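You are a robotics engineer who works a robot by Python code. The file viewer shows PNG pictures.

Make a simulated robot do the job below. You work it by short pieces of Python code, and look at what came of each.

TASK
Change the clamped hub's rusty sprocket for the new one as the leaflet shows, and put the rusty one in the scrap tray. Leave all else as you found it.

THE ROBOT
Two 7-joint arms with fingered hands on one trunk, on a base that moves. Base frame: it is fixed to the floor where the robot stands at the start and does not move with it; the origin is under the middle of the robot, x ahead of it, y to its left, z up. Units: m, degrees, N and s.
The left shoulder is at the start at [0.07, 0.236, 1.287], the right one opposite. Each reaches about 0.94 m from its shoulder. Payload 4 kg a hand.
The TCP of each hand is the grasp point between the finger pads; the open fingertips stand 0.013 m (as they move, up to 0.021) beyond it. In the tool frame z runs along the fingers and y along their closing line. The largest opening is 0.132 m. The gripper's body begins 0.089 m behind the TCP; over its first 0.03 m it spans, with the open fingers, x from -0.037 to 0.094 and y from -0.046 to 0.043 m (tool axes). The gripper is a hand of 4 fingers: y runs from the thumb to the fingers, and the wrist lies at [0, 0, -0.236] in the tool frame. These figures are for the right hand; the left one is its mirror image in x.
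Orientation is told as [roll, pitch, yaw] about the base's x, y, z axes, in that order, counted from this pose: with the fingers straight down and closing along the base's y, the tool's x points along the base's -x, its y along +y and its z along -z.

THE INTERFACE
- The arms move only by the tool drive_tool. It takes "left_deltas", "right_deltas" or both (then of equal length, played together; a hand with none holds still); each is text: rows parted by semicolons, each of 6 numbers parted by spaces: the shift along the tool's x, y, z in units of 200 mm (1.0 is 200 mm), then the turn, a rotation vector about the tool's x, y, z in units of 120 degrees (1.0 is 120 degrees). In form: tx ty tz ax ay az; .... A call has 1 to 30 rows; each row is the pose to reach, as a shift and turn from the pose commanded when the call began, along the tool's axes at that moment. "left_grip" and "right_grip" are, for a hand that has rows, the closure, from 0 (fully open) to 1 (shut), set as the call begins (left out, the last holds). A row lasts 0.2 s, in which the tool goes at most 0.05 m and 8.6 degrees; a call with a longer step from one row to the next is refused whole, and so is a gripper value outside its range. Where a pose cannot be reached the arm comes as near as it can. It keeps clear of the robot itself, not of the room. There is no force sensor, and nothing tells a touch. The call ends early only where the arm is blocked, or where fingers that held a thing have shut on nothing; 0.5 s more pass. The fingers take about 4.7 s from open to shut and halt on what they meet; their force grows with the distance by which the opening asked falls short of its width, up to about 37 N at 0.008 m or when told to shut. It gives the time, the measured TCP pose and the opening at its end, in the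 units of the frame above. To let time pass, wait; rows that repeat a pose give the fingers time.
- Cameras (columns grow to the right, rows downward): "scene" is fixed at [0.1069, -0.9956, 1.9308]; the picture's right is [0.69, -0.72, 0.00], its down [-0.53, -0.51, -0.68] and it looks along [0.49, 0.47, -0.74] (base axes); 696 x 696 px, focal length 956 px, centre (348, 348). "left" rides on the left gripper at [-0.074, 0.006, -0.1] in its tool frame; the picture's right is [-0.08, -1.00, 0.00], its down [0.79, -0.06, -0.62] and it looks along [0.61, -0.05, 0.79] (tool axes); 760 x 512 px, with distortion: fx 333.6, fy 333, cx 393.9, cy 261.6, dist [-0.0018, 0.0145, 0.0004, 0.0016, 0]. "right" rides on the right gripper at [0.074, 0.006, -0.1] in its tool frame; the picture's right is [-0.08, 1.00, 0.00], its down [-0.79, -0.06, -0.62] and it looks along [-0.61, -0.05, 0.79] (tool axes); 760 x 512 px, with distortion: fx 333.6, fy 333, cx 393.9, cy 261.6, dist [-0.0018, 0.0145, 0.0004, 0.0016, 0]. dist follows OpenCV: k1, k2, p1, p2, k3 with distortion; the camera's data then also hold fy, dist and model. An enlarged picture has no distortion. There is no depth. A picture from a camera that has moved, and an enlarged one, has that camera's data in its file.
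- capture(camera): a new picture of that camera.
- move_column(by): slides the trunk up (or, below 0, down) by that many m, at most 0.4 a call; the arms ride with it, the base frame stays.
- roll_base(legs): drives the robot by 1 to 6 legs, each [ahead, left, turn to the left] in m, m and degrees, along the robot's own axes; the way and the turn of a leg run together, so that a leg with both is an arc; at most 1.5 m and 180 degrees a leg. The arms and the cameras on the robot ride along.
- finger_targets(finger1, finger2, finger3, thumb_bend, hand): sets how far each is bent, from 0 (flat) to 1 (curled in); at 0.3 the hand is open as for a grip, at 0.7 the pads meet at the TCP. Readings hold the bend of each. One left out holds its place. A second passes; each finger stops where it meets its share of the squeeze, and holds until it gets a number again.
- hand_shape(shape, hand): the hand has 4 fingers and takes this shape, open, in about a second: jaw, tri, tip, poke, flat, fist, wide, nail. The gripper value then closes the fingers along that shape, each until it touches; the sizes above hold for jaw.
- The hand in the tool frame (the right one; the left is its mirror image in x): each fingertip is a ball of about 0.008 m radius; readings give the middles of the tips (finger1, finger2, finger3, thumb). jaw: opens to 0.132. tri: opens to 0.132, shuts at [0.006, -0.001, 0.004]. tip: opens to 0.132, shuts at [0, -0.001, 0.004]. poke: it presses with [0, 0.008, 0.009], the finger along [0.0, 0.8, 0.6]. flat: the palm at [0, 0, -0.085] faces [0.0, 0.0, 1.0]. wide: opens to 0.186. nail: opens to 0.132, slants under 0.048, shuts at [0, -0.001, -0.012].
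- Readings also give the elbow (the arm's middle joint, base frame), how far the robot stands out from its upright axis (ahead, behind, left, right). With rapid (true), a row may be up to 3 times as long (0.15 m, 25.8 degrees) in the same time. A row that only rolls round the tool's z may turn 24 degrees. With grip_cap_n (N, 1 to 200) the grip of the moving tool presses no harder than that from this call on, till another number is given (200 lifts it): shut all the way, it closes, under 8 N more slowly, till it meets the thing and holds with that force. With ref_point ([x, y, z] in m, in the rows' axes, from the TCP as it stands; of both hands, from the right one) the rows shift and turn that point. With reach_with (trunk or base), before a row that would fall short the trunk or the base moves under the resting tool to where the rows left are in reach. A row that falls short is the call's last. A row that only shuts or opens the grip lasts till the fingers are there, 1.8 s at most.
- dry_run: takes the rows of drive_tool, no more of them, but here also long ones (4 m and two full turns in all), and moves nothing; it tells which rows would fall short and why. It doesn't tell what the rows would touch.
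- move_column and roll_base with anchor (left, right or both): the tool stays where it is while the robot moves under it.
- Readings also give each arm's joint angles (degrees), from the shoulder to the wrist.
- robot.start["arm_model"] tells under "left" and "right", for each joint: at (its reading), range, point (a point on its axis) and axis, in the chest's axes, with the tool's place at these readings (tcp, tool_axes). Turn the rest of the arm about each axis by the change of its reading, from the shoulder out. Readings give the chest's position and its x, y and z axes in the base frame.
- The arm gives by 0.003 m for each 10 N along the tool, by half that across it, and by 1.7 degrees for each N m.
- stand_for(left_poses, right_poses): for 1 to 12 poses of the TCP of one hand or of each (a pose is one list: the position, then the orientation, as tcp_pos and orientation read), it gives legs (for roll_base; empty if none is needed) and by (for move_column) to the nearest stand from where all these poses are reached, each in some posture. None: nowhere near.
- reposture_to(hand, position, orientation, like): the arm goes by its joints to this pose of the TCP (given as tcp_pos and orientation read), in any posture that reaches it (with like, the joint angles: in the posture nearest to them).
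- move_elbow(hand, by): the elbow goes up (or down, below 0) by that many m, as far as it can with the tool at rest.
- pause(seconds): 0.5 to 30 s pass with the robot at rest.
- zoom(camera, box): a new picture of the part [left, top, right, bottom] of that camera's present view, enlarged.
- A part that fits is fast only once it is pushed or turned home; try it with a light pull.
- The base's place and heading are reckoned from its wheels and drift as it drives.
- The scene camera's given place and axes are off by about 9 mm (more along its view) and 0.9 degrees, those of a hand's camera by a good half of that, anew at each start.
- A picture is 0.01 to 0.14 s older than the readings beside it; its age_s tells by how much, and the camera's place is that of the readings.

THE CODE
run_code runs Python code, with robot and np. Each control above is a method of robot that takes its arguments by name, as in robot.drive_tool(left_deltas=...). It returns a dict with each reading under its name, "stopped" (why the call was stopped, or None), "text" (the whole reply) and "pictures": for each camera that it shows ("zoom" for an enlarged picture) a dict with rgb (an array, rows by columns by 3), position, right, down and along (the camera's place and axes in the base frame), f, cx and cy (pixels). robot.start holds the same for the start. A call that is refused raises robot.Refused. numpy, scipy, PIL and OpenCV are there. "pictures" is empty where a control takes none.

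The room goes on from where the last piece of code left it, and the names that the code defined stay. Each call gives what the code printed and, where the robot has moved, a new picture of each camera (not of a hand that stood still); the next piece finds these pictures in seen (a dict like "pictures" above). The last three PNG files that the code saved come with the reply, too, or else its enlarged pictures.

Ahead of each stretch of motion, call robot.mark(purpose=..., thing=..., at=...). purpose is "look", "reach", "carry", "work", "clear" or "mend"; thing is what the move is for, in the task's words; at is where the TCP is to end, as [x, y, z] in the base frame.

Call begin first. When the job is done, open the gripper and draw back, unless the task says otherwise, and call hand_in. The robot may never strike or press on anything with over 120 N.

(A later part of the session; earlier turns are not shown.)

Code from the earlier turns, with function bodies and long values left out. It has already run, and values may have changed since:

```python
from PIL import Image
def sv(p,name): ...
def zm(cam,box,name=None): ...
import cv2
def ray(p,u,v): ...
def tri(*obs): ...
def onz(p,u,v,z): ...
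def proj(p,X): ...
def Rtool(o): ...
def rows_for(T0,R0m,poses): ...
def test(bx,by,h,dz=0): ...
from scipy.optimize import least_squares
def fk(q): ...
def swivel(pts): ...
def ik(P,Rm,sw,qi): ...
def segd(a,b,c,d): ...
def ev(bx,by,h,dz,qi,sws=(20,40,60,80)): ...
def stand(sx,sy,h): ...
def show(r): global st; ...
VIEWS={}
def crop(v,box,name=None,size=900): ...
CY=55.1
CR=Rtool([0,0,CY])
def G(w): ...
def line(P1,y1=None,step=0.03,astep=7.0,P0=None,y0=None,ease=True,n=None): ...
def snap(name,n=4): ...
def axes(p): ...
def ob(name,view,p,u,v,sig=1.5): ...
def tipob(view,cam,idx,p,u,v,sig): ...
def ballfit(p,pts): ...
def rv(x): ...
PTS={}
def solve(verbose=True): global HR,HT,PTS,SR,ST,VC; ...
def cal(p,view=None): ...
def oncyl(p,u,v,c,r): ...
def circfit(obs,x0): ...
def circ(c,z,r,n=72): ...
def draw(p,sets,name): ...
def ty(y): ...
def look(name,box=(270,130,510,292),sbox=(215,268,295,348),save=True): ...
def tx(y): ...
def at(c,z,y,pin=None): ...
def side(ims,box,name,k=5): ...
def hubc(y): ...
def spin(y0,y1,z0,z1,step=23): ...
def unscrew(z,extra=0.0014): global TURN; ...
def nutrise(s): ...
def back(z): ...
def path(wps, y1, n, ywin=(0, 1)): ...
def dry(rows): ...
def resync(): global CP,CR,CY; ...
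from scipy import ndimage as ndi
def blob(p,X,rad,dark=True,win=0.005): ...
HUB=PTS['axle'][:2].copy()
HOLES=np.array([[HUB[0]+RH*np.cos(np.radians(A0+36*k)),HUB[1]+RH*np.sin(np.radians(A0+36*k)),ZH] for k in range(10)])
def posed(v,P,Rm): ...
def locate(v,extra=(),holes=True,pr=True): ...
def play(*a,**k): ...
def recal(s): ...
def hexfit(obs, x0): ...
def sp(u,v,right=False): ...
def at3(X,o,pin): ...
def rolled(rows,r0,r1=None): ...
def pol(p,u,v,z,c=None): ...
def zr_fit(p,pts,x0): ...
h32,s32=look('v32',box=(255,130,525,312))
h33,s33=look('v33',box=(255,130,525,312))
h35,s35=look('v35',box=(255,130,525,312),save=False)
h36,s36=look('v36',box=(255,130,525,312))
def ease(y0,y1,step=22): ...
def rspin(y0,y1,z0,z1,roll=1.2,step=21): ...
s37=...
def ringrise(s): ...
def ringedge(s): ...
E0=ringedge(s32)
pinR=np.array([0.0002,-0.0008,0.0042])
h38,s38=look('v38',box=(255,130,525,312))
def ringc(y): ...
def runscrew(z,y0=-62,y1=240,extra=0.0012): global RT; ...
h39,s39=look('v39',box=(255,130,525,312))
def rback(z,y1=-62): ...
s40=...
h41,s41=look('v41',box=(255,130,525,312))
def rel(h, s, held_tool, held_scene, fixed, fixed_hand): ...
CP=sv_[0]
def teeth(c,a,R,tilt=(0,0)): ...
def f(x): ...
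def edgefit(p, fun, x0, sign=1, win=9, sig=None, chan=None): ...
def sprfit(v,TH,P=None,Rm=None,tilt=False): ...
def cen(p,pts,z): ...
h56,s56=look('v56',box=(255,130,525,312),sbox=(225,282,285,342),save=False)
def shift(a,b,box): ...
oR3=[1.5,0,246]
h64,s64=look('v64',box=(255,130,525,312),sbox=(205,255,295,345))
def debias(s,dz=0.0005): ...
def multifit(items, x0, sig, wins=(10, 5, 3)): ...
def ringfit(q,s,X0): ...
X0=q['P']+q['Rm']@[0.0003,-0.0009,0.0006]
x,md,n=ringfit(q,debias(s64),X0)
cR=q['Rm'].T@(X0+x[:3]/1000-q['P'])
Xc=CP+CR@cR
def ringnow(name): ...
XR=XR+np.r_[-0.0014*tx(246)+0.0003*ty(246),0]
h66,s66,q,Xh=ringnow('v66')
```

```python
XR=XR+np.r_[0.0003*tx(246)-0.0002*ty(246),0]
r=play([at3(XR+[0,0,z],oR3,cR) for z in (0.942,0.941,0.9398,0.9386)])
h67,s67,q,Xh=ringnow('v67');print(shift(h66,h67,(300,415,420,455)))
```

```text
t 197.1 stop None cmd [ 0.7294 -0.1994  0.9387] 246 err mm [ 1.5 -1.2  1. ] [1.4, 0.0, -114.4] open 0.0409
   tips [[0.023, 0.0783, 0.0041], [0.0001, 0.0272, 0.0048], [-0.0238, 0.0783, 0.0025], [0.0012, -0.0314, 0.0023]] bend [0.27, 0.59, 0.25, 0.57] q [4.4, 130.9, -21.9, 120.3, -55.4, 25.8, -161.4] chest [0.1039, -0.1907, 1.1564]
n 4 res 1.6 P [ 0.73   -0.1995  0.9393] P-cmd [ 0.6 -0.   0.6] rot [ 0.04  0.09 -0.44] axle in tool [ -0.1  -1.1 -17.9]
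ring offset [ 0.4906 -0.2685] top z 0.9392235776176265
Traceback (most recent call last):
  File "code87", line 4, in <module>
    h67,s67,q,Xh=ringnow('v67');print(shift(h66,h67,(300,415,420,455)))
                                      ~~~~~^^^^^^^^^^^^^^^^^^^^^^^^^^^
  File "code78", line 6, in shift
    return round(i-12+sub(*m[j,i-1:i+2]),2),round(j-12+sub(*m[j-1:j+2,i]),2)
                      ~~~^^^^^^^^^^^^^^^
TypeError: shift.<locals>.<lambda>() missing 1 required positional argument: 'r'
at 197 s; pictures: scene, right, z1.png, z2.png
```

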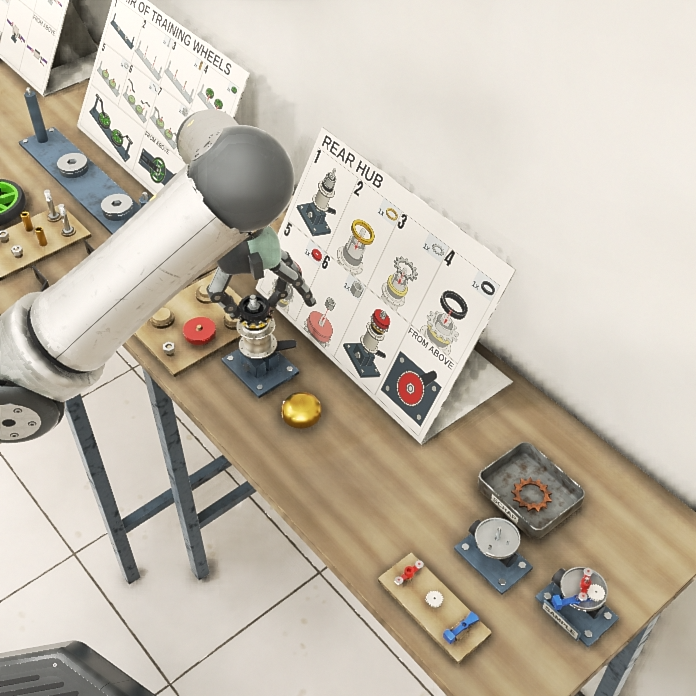

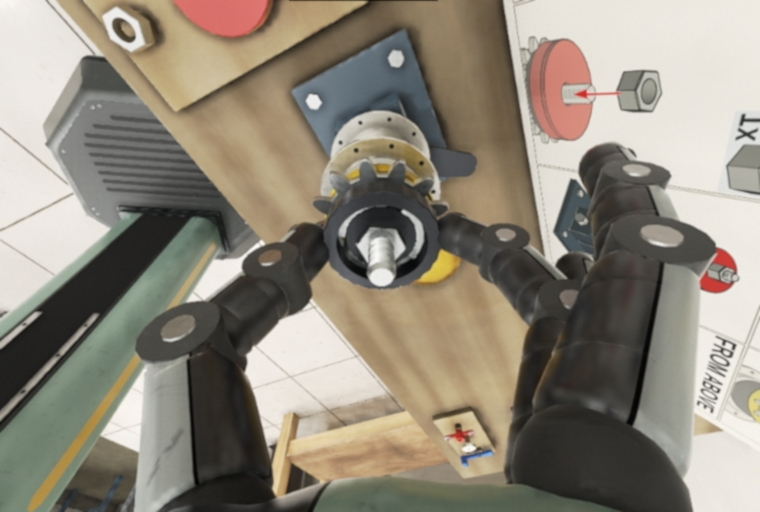

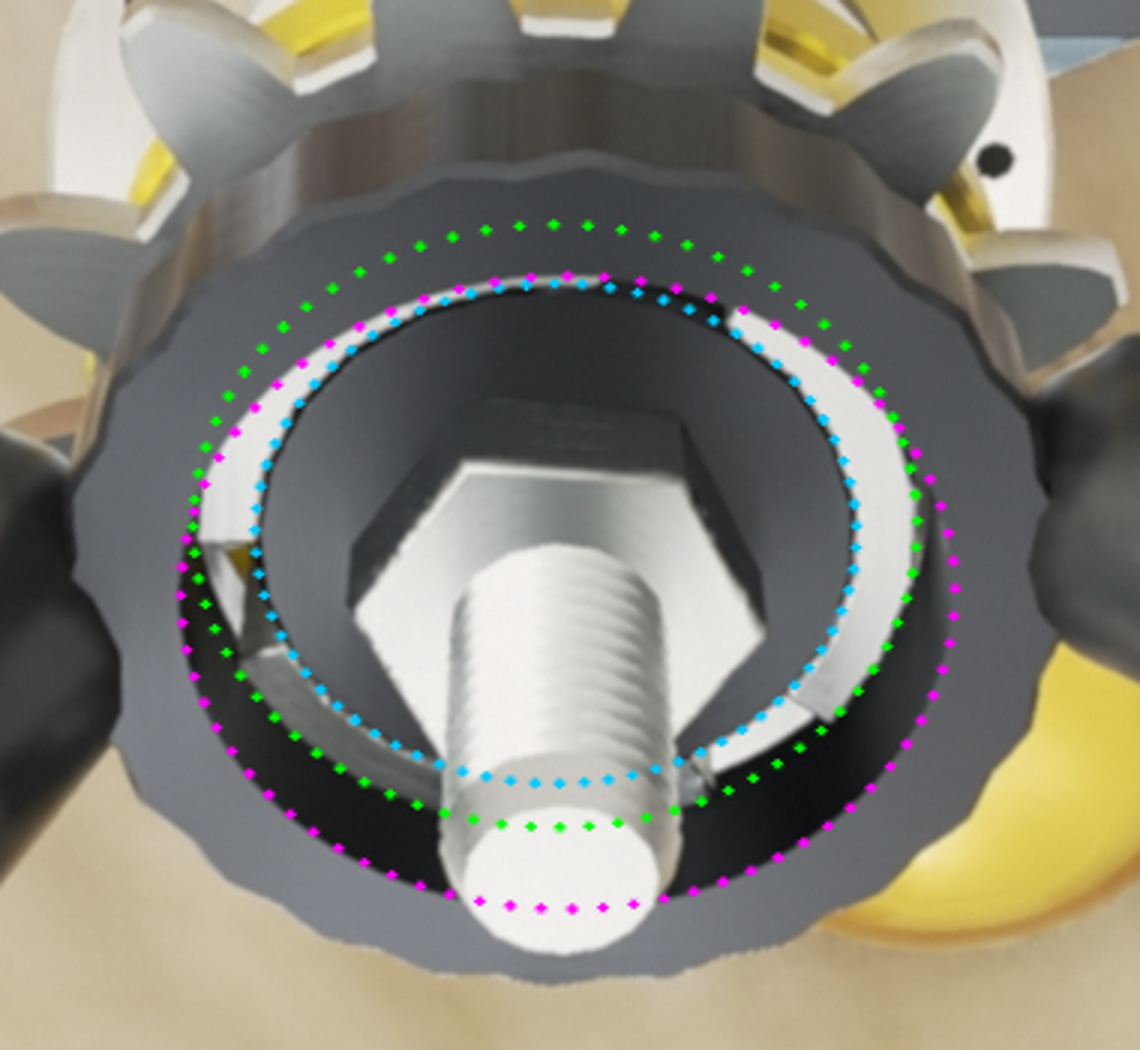

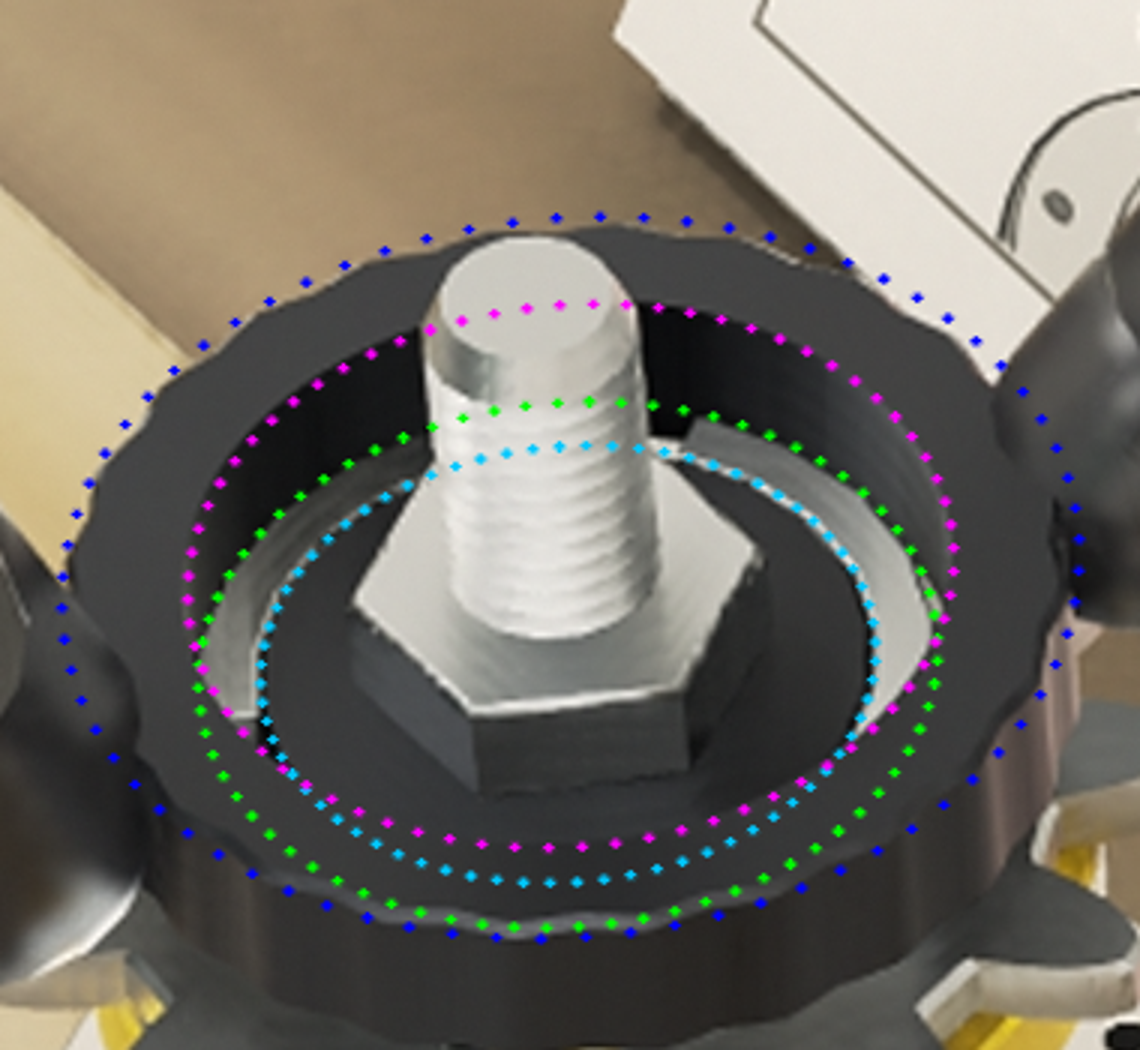

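```python
robot.mark(purpose='work',thing='black ring, screwed down on the sprocket',at=[*HUB,0.9395])
r=play([at3([*ringc(246),0.9352],oR3,pinR),at3([*ringc(246),0.9362],oR3,pinR)],grip=G(0.052),quiet=True)
h68,s68=look('v68',box=(255,130,525,312));q=locate(VIEWS['v68'])
def rrise(s):
    g=s['rgb'][422:455,326:372].astype(float).mean((1,2));d=np.diff(ndi.gaussian_filter1d(g,1));j=d.argmin()
    dj=0.5*(d[j-1]-d[j+1])/(d[j-1]-2*d[j]+d[j+1]) if 0<j<len(d)-1 else 0
    return 422+j+dj
E1=rrise(s32);print([round((E1-rrise(s))*0.238,2) for s in (s36,s37,s38,s39,s40,s41,s68)])
```

```text
t 198.8 stop None cmd [ 0.7291 -0.2     0.9404] 246 err mm [ 0.4 -0.4 -1.1] [1.5, 0.0, -114.4] open 0.0518
n 4 res 0.9 P [ 0.7292 -0.1998  0.9399] P-cmd [ 0.1  0.2 -0.5] rot [-0.01 -0.01 -0.45] axle in tool [  0.5  -0.5 -17.3]
[np.float64(0.13), np.float64(-5.31), np.float64(-5.28), np.float64(-4.41), np.float64(-3.45), np.float64(-1.2), np.float64(-2.59)]
at 199 s; pictures: scene, right, z1.png, z2.png
```

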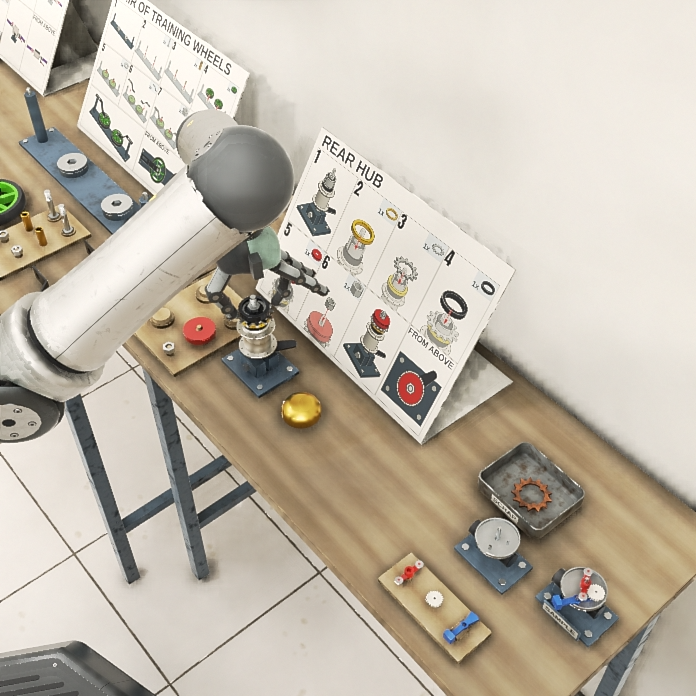

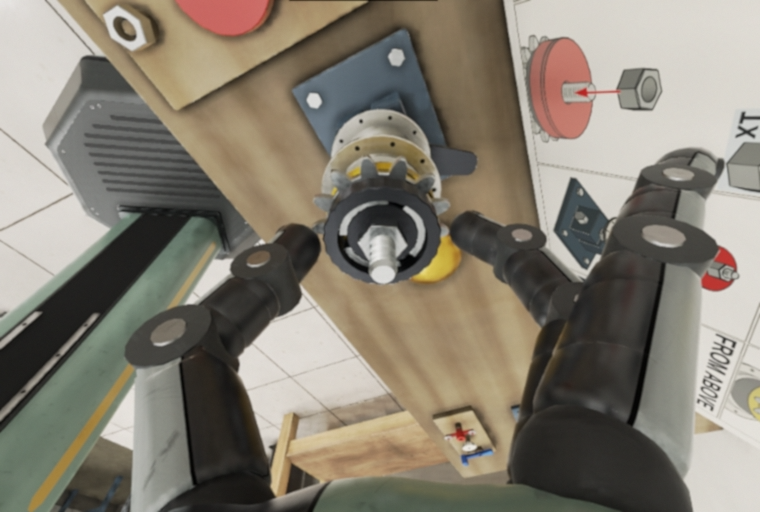

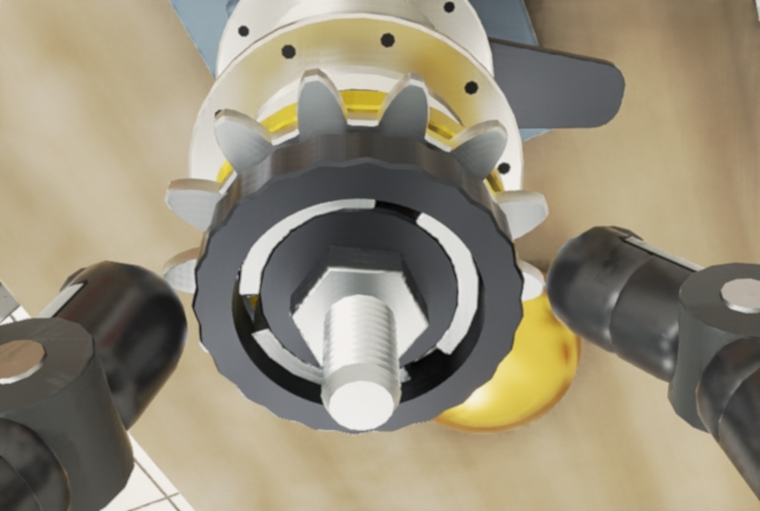

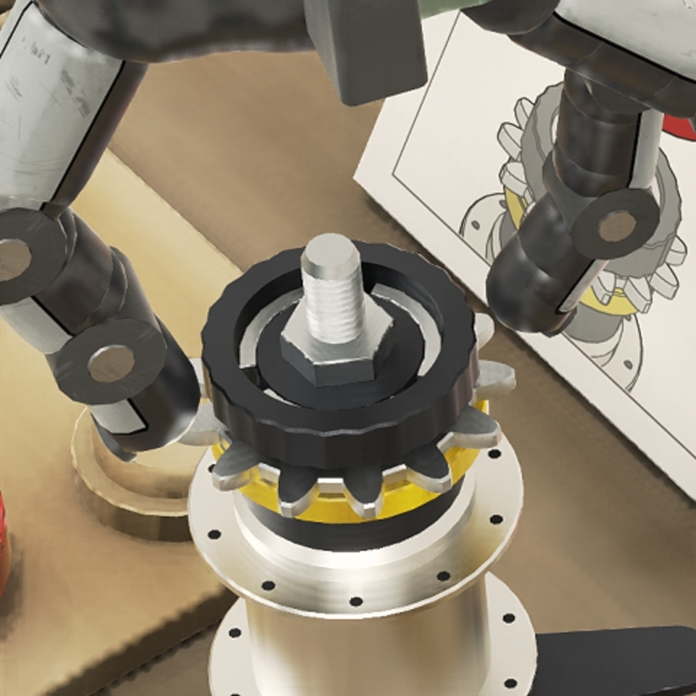

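```python
def rrise(s): return round((E0-ringedge(s))*0.238,2)
print(rrise(s68))
def rscrew(y0,y1,z0,push=0.0005):
    return play([at3([*ringc(y0),z0],[1.5,0,y0],pinR)]*4+rspin(y0,y1,z0-push,z0-push-(y0-y1)/360000,roll=1.5),grip=1.0,cap=15)
def rfwd(y0,y1,z1):
    z0=(CP+CR@pinR)[2]+0.0005
    return play([at3([*ringc(y0),z0],[1.5,0,y0],pinR)]*2+rspin(y0,y1,z0,z1,roll=1.5),grip=G(0.054),quiet=True)
r=rscrew(246,-76,0.9366)
h69,s69=look('v69',box=(255,130,525,312),save=False);q=locate(VIEWS['v69']);sv(h69,'z3.png')
assert not r['stopped']
r=rfwd(-76,246,0.9364)
h70,s70=look('v70',box=(255,130,525,312));q=locate(VIEWS['v70']);print('rise',rrise(s70))
```

```text
3.21
t 204.1 stop None cmd [ 0.7288 -0.199   0.9394] -76.0 err mm [ 0.5 -0.3  0.6] [1.3, -0.2, -76.1] open 0.0396
   tips [[0.0232, 0.0784, 0.0037], [-0.0001, 0.0274, 0.0046], [-0.0227, 0.0787, 0.0033], [-0.0002, -0.0298, 0.0029]] bend [0.27, 0.58, 0.26, 0.57] q [11.5, 120.4, -18.4, 119.4, -69.7, 21.8, 157.0] chest [0.1034, -0.1903, 1.1555]
n 4 res 0.9 P [ 0.7291 -0.1988  0.9394] P-cmd [ 0.3  0.2 -0. ] rot [-0.24  0.13 -0.15] axle in tool [ -0.1  -0.1 -17.8]
t 209.4 stop None cmd [ 0.7291 -0.2     0.9406] 246.0 err mm [ 0.5 -0.2  0.7] [1.5, -0.2, -114.0] open 0.0543
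n 4 res 0.8 P [ 0.7291 -0.1998  0.9409] P-cmd [-0.   0.2  0.3] rot [-0.19  0.08 -0.05] axle in tool [  0.5  -0.4 -16.3]
rise 2.22
at 209 s; pictures: scene, z3.png, z1.png, z2.png
```

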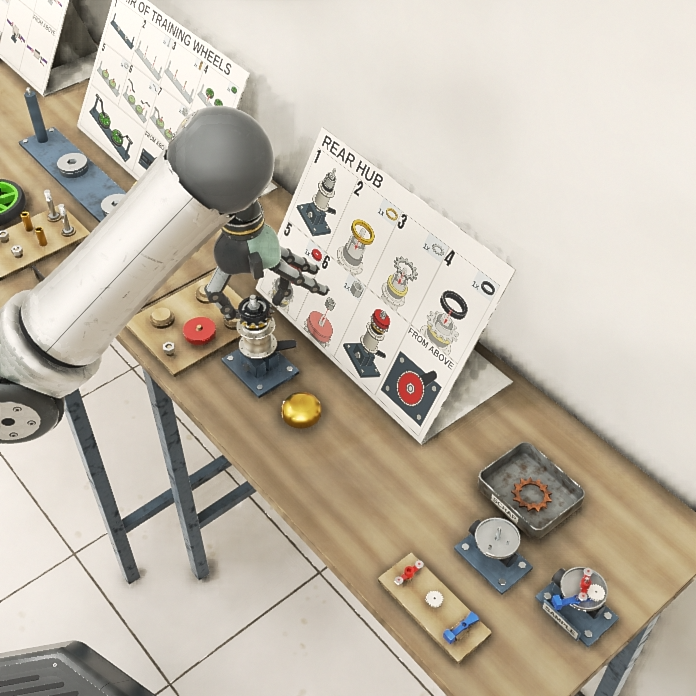

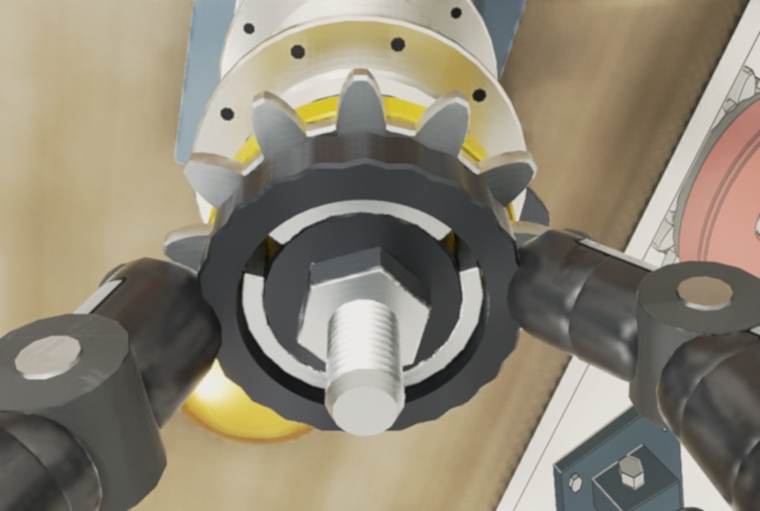

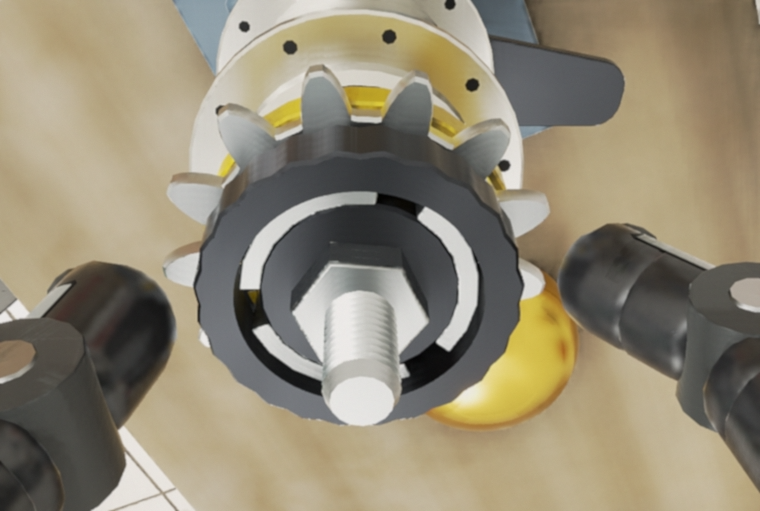

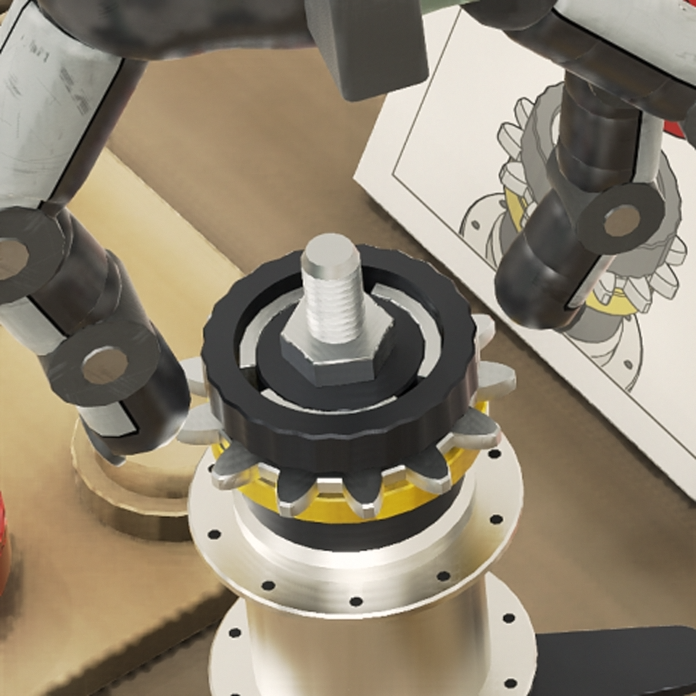

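```python
import inspect
print(CP,CY)
h,s=look('r_now',box=(255,130,525,312))
print(rrise(s))
```

```text
[ 0.7291 -0.2     0.9406] 246.0
2.22
at 209 s; pictures: z1.png, z2.png
```

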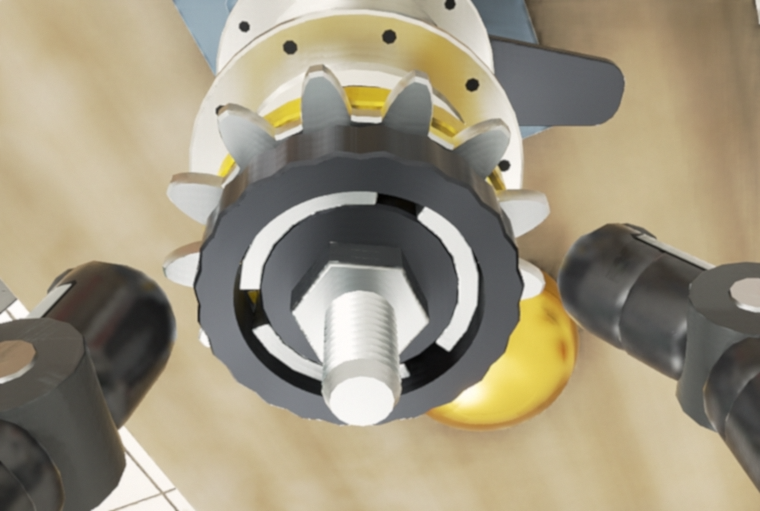

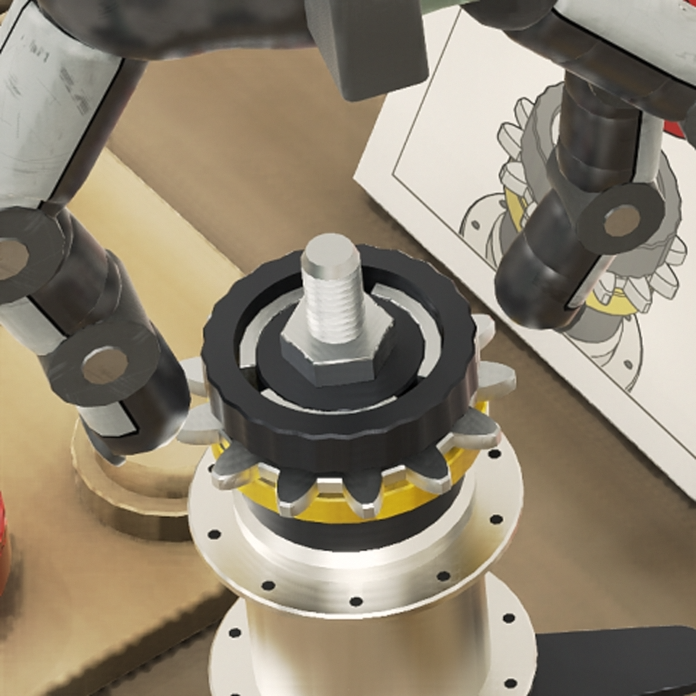

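```python
robot.mark(purpose='work',thing='black ring, screwed down on the sprocket',at=[0.7285,-0.1989,0.939])
r=rscrew(246,-76,0.9362)
r=rfwd(-76,246,0.9358)
h,s=look('r_2',box=(255,130,525,312))
print(rrise(s),CP,CY)
```

```text
t 214.9 stop None cmd [ 0.7288 -0.199   0.939 ] -76.0 err mm [ 1.1 -0.2  0.9] [1.4, -0.2, -76.4] open 0.0395
   tips [[0.023, 0.0783, 0.0042], [0.0, 0.0264, 0.0051], [-0.0231, 0.0892, -0.0011], [0.0003, -0.0303, 0.0028]] bend [0.26, 0.58, 0.14, 0.58] q [10.9, 121.3, -18.9, 119.6, -68.3, 22.0, 157.6] chest [0.1048, -0.1906, 1.1557]
t 220.4 stop None cmd [ 0.7291 -0.2     0.94  ] 246.0 err mm [-0.3  0.   0.9] [1.4, -0.1, -114.0] open 0.0539
1.3 [ 0.7291 -0.2     0.94  ] 246.0
at 220 s; pictures: scene, z1.png, z2.png
```

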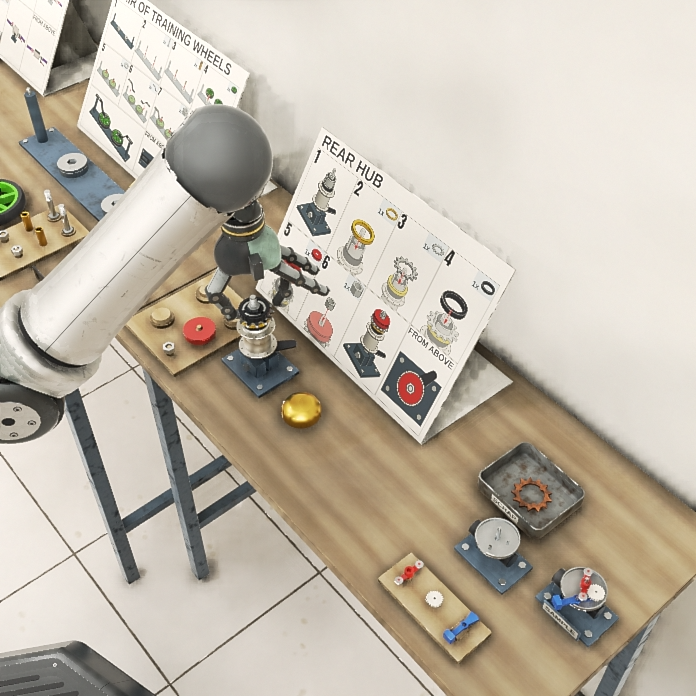

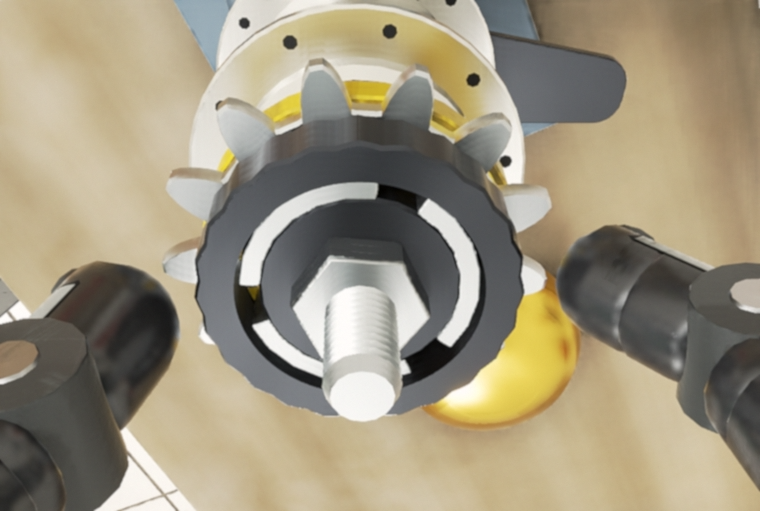

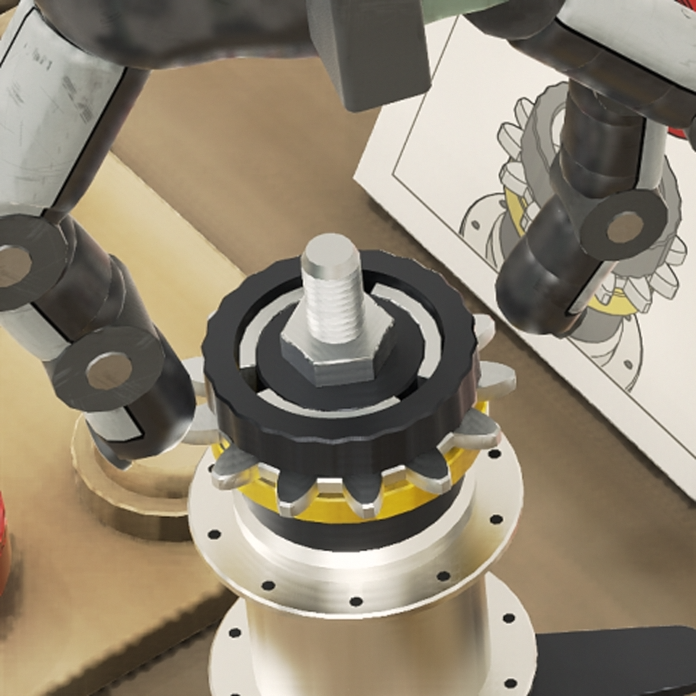

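```python
r=rscrew(246,-76,0.9357)
r=rfwd(-76,215,0.9350)
h,s=look('r_3',box=(255,130,525,312))
print(rrise(s),CP,CY)
```

```text
t 225.8 stop None cmd [ 0.7288 -0.199   0.9385] -76.0 err mm [-0.5 -1.4  0.7] [1.4, -0.1, -76.0] open 0.0407
   tips [[0.0228, 0.0787, 0.0043], [0.0, 0.0278, 0.0048], [-0.023, 0.0859, 0.0008], [-0.0002, -0.0297, 0.0033]] bend [0.26, 0.58, 0.17, 0.57] q [13.0, 118.1, -18.2, 119.2, -72.3, 20.6, 156.3] chest [0.1046, -0.1906, 1.1558]
t 230.4 stop None cmd [ 0.7288 -0.2002  0.9392] 215.0 err mm [0.7 0.8 1.5] [1.5, -0.4, -144.9] open 0.054
0.35 [ 0.7288 -0.2002  0.9392] 215.0
at 230 s; pictures: scene, right, z1.png, z2.png
```

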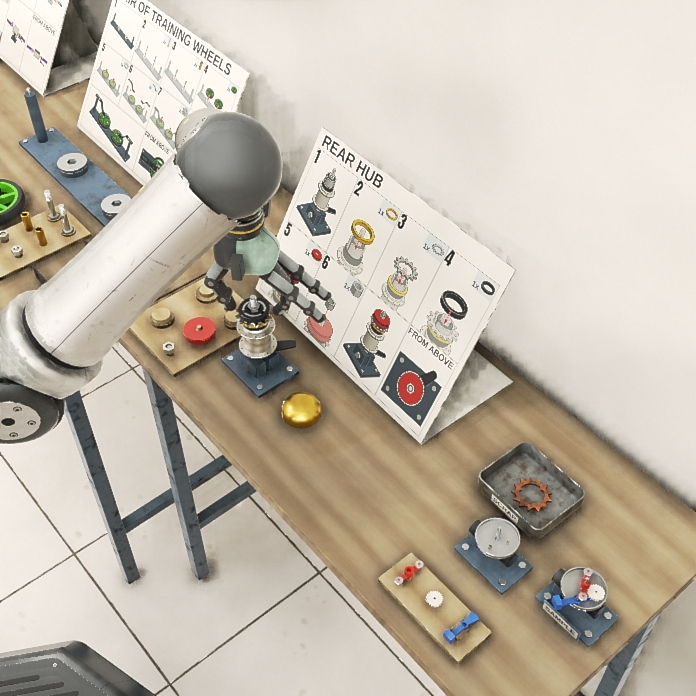

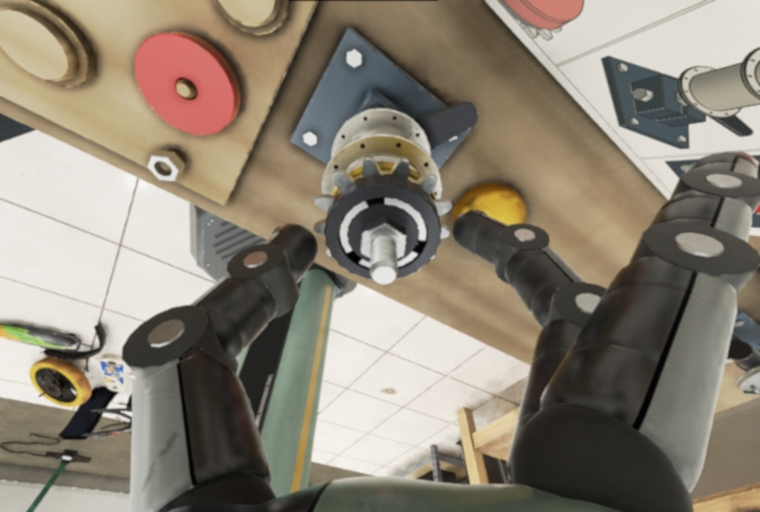

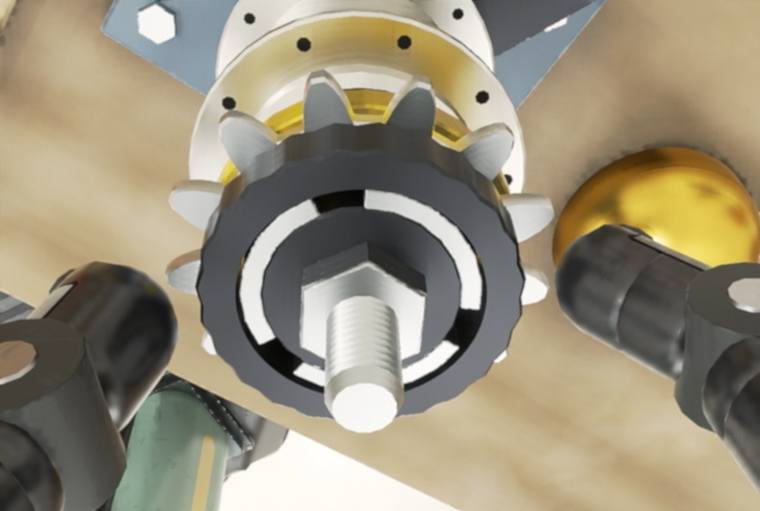

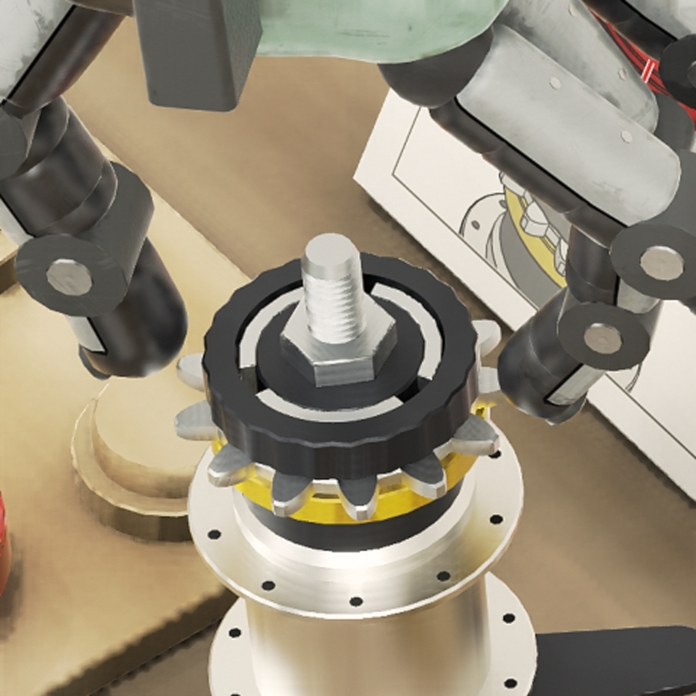

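```python
r=rscrew(215,60,0.9349,push=0.0003)
h1,s1_=look('r_4',box=(255,130,525,312),save=False)
rows=[at3([*ringc(y),0.9342],[1.5,0,y],pinR) for y in (52,44,37.5)]
r=play(rows)
h2,s2_=look('r_5',box=(255,130,525,312),save=False)
from PIL import Image
Image.fromarray(np.vstack([h1['rgb'],h2['rgb']])).save('z1.png')
Image.fromarray(np.hstack([s1_['rgb'],s2_['rgb']])).save('z2.png')
```

```text
t 234.2 stop None cmd [ 0.728  -0.1989  0.9384] 60.0 err mm [ 1.1 -0.6  2. ] [1.6, 0.1, 59.9] open 0.0409
   tips [[0.0227, 0.0866, 0.0], [0.0006, 0.0274, 0.0052], [-0.023, 0.0788, 0.0031], [-0.0003, -0.0298, 0.0036]] bend [0.16, 0.58, 0.27, 0.57] q [10.4, 120.4, -18.6, 117.3, -69.3, 24.7, 19.2] chest [0.1046, -0.1902, 1.1555]
t 235.2 stop None cmd [ 0.7282 -0.1987  0.9384] 37.5 err mm [ 0.7 -0.3  2.4] [1.3, 0.2, 37.5] open 0.0402
   tips [[0.0227, 0.0866, 0.0], [0.0006, 0.0274, 0.0052], [-0.023, 0.0788, 0.0031], [-0.0003, -0.0298, 0.0036]] bend [0.16, 0.59, 0.27, 0.57] q [10.3, 121.7, -19.3, 117.9, -67.5, 24.8, 42.2] chest [0.1035, -0.1909, 1.1544]
at 235 s; pictures: scene, right, z1.png, z2.png
```

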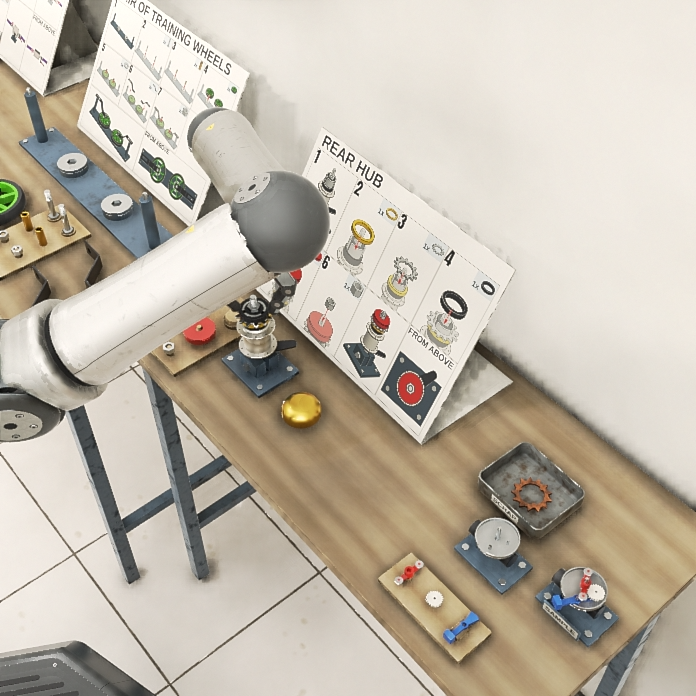

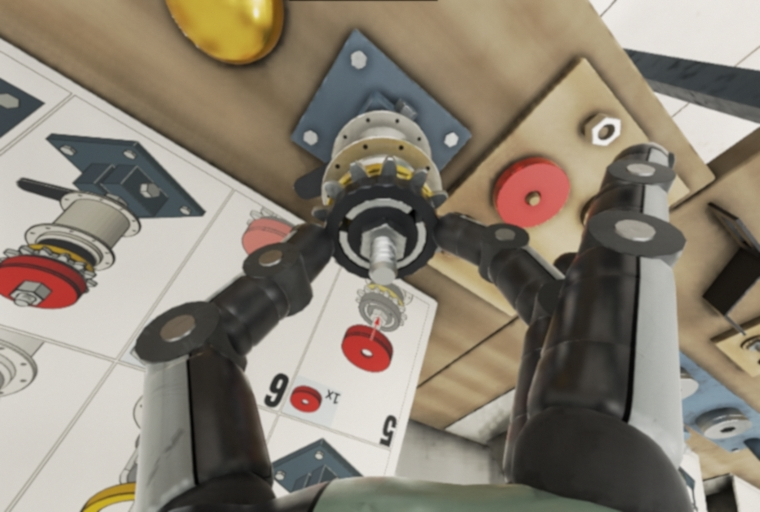

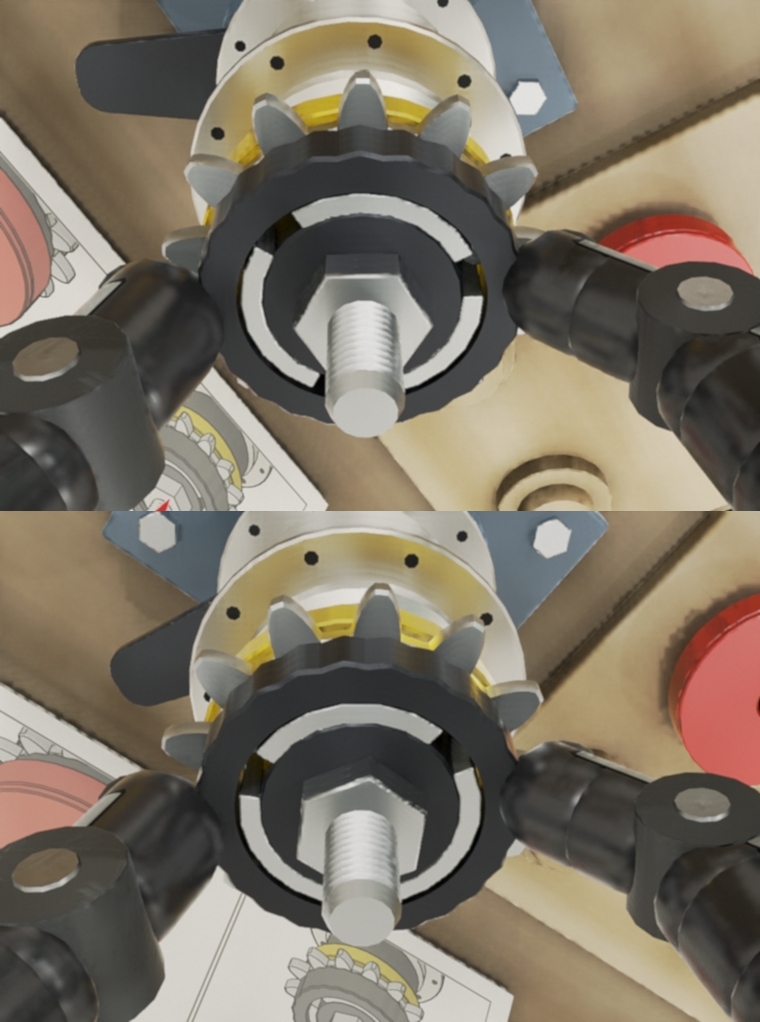

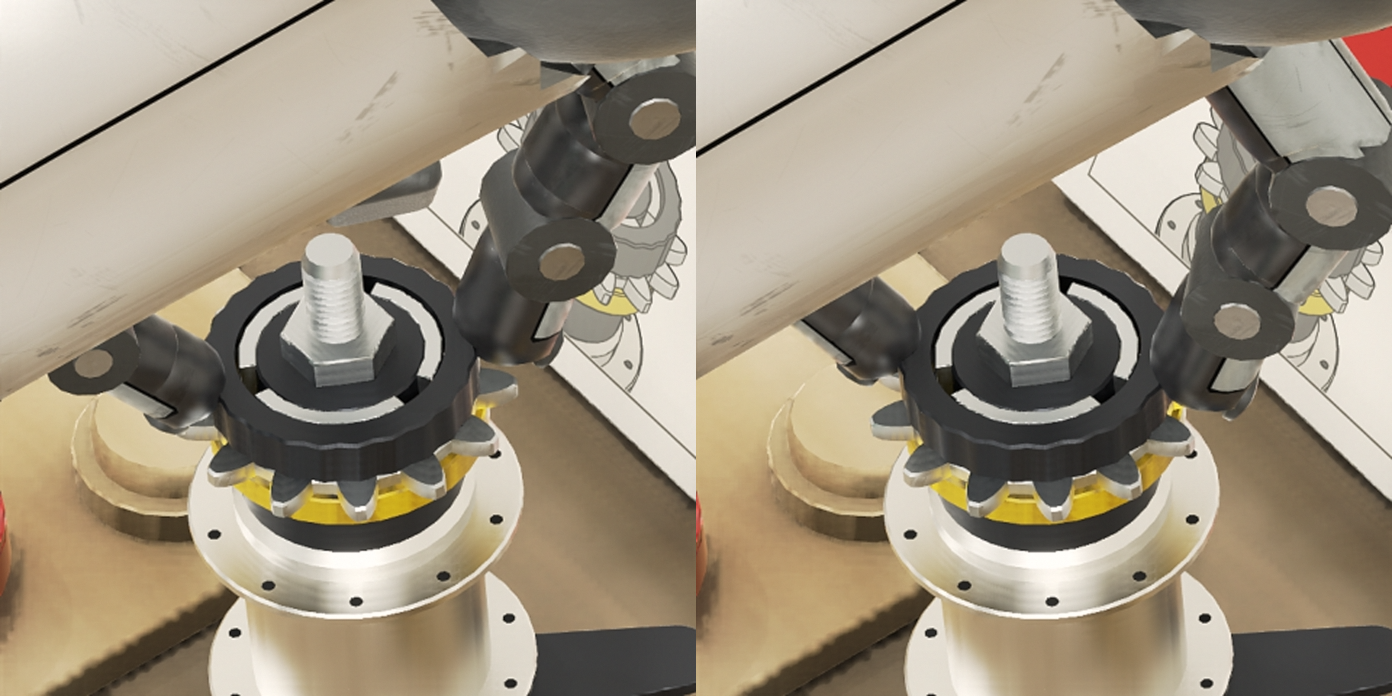

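```python
def boost(im,box,k=3,g=0.55):
    a=im[box[1]:box[3],box[0]:box[2]].astype(float)/255
    a=(np.clip(a*2.0,0,1)**g*255).astype(np.uint8)
    return cv2.resize(a,None,fx=k,fy=k,interpolation=cv2.INTER_CUBIC)
b=(180,370,520,530)
Image.fromarray(np.vstack([boost(s['rgb'],b),boost(s1_['rgb'],b),boost(s2_['rgb'],b)])).save('z1.png')
print(rrise(s),rrise(s1_),rrise(s2_))
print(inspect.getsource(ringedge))
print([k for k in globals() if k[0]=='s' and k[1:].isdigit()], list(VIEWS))
```

```text
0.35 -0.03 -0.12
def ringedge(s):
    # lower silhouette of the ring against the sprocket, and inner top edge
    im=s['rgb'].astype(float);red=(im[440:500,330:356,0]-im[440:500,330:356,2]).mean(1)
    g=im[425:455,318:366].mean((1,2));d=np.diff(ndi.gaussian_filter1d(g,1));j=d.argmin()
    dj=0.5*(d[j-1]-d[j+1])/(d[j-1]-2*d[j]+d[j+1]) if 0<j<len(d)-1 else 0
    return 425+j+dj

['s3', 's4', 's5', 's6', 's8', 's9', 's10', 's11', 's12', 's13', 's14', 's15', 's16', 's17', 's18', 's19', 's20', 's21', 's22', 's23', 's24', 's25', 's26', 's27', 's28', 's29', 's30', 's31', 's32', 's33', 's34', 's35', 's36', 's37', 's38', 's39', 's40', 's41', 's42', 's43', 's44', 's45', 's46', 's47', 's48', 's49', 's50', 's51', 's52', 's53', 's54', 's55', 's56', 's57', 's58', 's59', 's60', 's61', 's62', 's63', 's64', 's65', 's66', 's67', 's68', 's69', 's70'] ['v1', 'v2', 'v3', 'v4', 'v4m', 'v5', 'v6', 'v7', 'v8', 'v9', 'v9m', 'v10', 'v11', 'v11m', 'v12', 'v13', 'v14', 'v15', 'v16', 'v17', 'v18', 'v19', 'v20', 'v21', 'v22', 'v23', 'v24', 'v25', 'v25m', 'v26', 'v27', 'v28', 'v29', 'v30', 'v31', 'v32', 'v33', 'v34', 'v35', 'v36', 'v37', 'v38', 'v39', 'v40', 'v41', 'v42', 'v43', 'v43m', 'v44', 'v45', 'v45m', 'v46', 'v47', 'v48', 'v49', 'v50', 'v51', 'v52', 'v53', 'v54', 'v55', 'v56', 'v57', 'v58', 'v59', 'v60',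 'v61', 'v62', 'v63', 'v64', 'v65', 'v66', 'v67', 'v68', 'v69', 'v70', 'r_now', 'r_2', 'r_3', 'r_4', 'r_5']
at 235 s; pictures: z1.png
```

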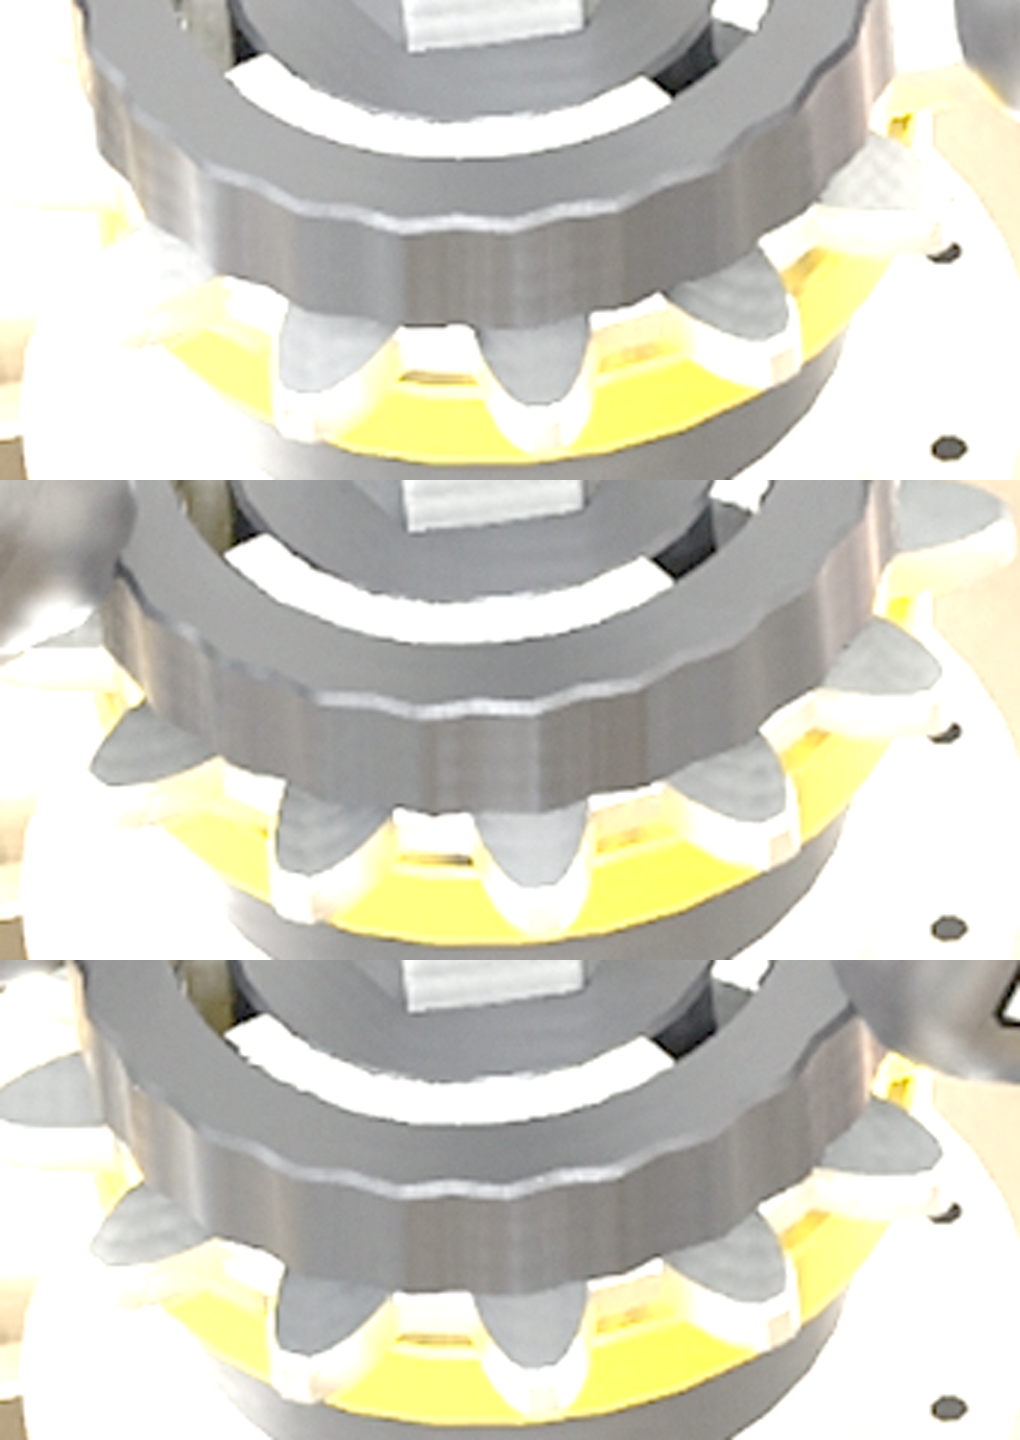

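```python
print(E0)
for k in range(30,50):
    try:
        ss=globals()['s%d'%k]; print(k,round(ringedge(ss),2),VIEWS['v%d'%k]['o'].round(0),VIEWS['v%d'%k]['T'].round(4))
    except Exception as e: print(k,e)
```

```text
447.1575706438009
30 452.08 [  1.   0. -25.] [ 0.7028 -0.0864  0.8361]
31 432.99 [  1.   0. -25.] [ 0.7017 -0.0853  0.8273]
32 447.16 [ 0.  0. 48.] [ 0.7293 -0.1989  0.9388]
33 447.17 [ 0.  0. 48.] [ 0.7284 -0.1981  0.938 ]
34 447.16 [ 0.  0. 48.] [ 0.7286 -0.1982  0.9384]
35 447.17 [-0.  0. 48.] [ 0.7283 -0.2009  0.9395]
36 446.87 [-0.  0. 72.] [ 0.73   -0.1993  0.9405]
37 444.86 [   1.    0. -120.] [ 0.7264 -0.1984  0.9404]
38 444.79 [  1.   0. -62.] [ 0.7297 -0.2004  0.9402]
39 441.19 [   1.   -0. -120.] [ 0.7294 -0.1994  0.9415]
40 437.25 [   1.   -0. -120.] [ 0.7291 -0.2     0.9397]
41 427.89 [   2.    0. -112.] [ 0.7285 -0.2007  0.9429]
42 442.67 [   1.    0. -112.] [ 0.7287 -0.201   0.9776]
43 441.94 [ 2.  0. 95.] [ 0.6791 -0.013   0.8384]
44 432.56 [ 1. -0. 95.] [ 0.6808 -0.0139  0.8283]
45 431.34 [ 1. -0. 95.] [ 0.6816 -0.0146  0.861 ]
46 425 [ 1.  0. 51.] [ 0.7286 -0.1988  0.929 ]
47 425 [ 1.  0. 50.] [ 0.7285 -0.1989  0.9303]
48 443.48 [ 1.  0. 50.] [ 0.7298 -0.1984  0.9331]
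49 426.46 [ 1.  0. -6.] [ 0.8311 -0.6455  0.8536]
at 235 s; pictures: none, as the robot has not moved
```

```python
b=(180,400,520,500)
Image.fromarray(np.vstack([boost(x['rgb'],b) for x in (s33,s35,s36,s1_,s2_)])).save('z1.png')
```

```text
at 235 s; pictures: z1.png
```

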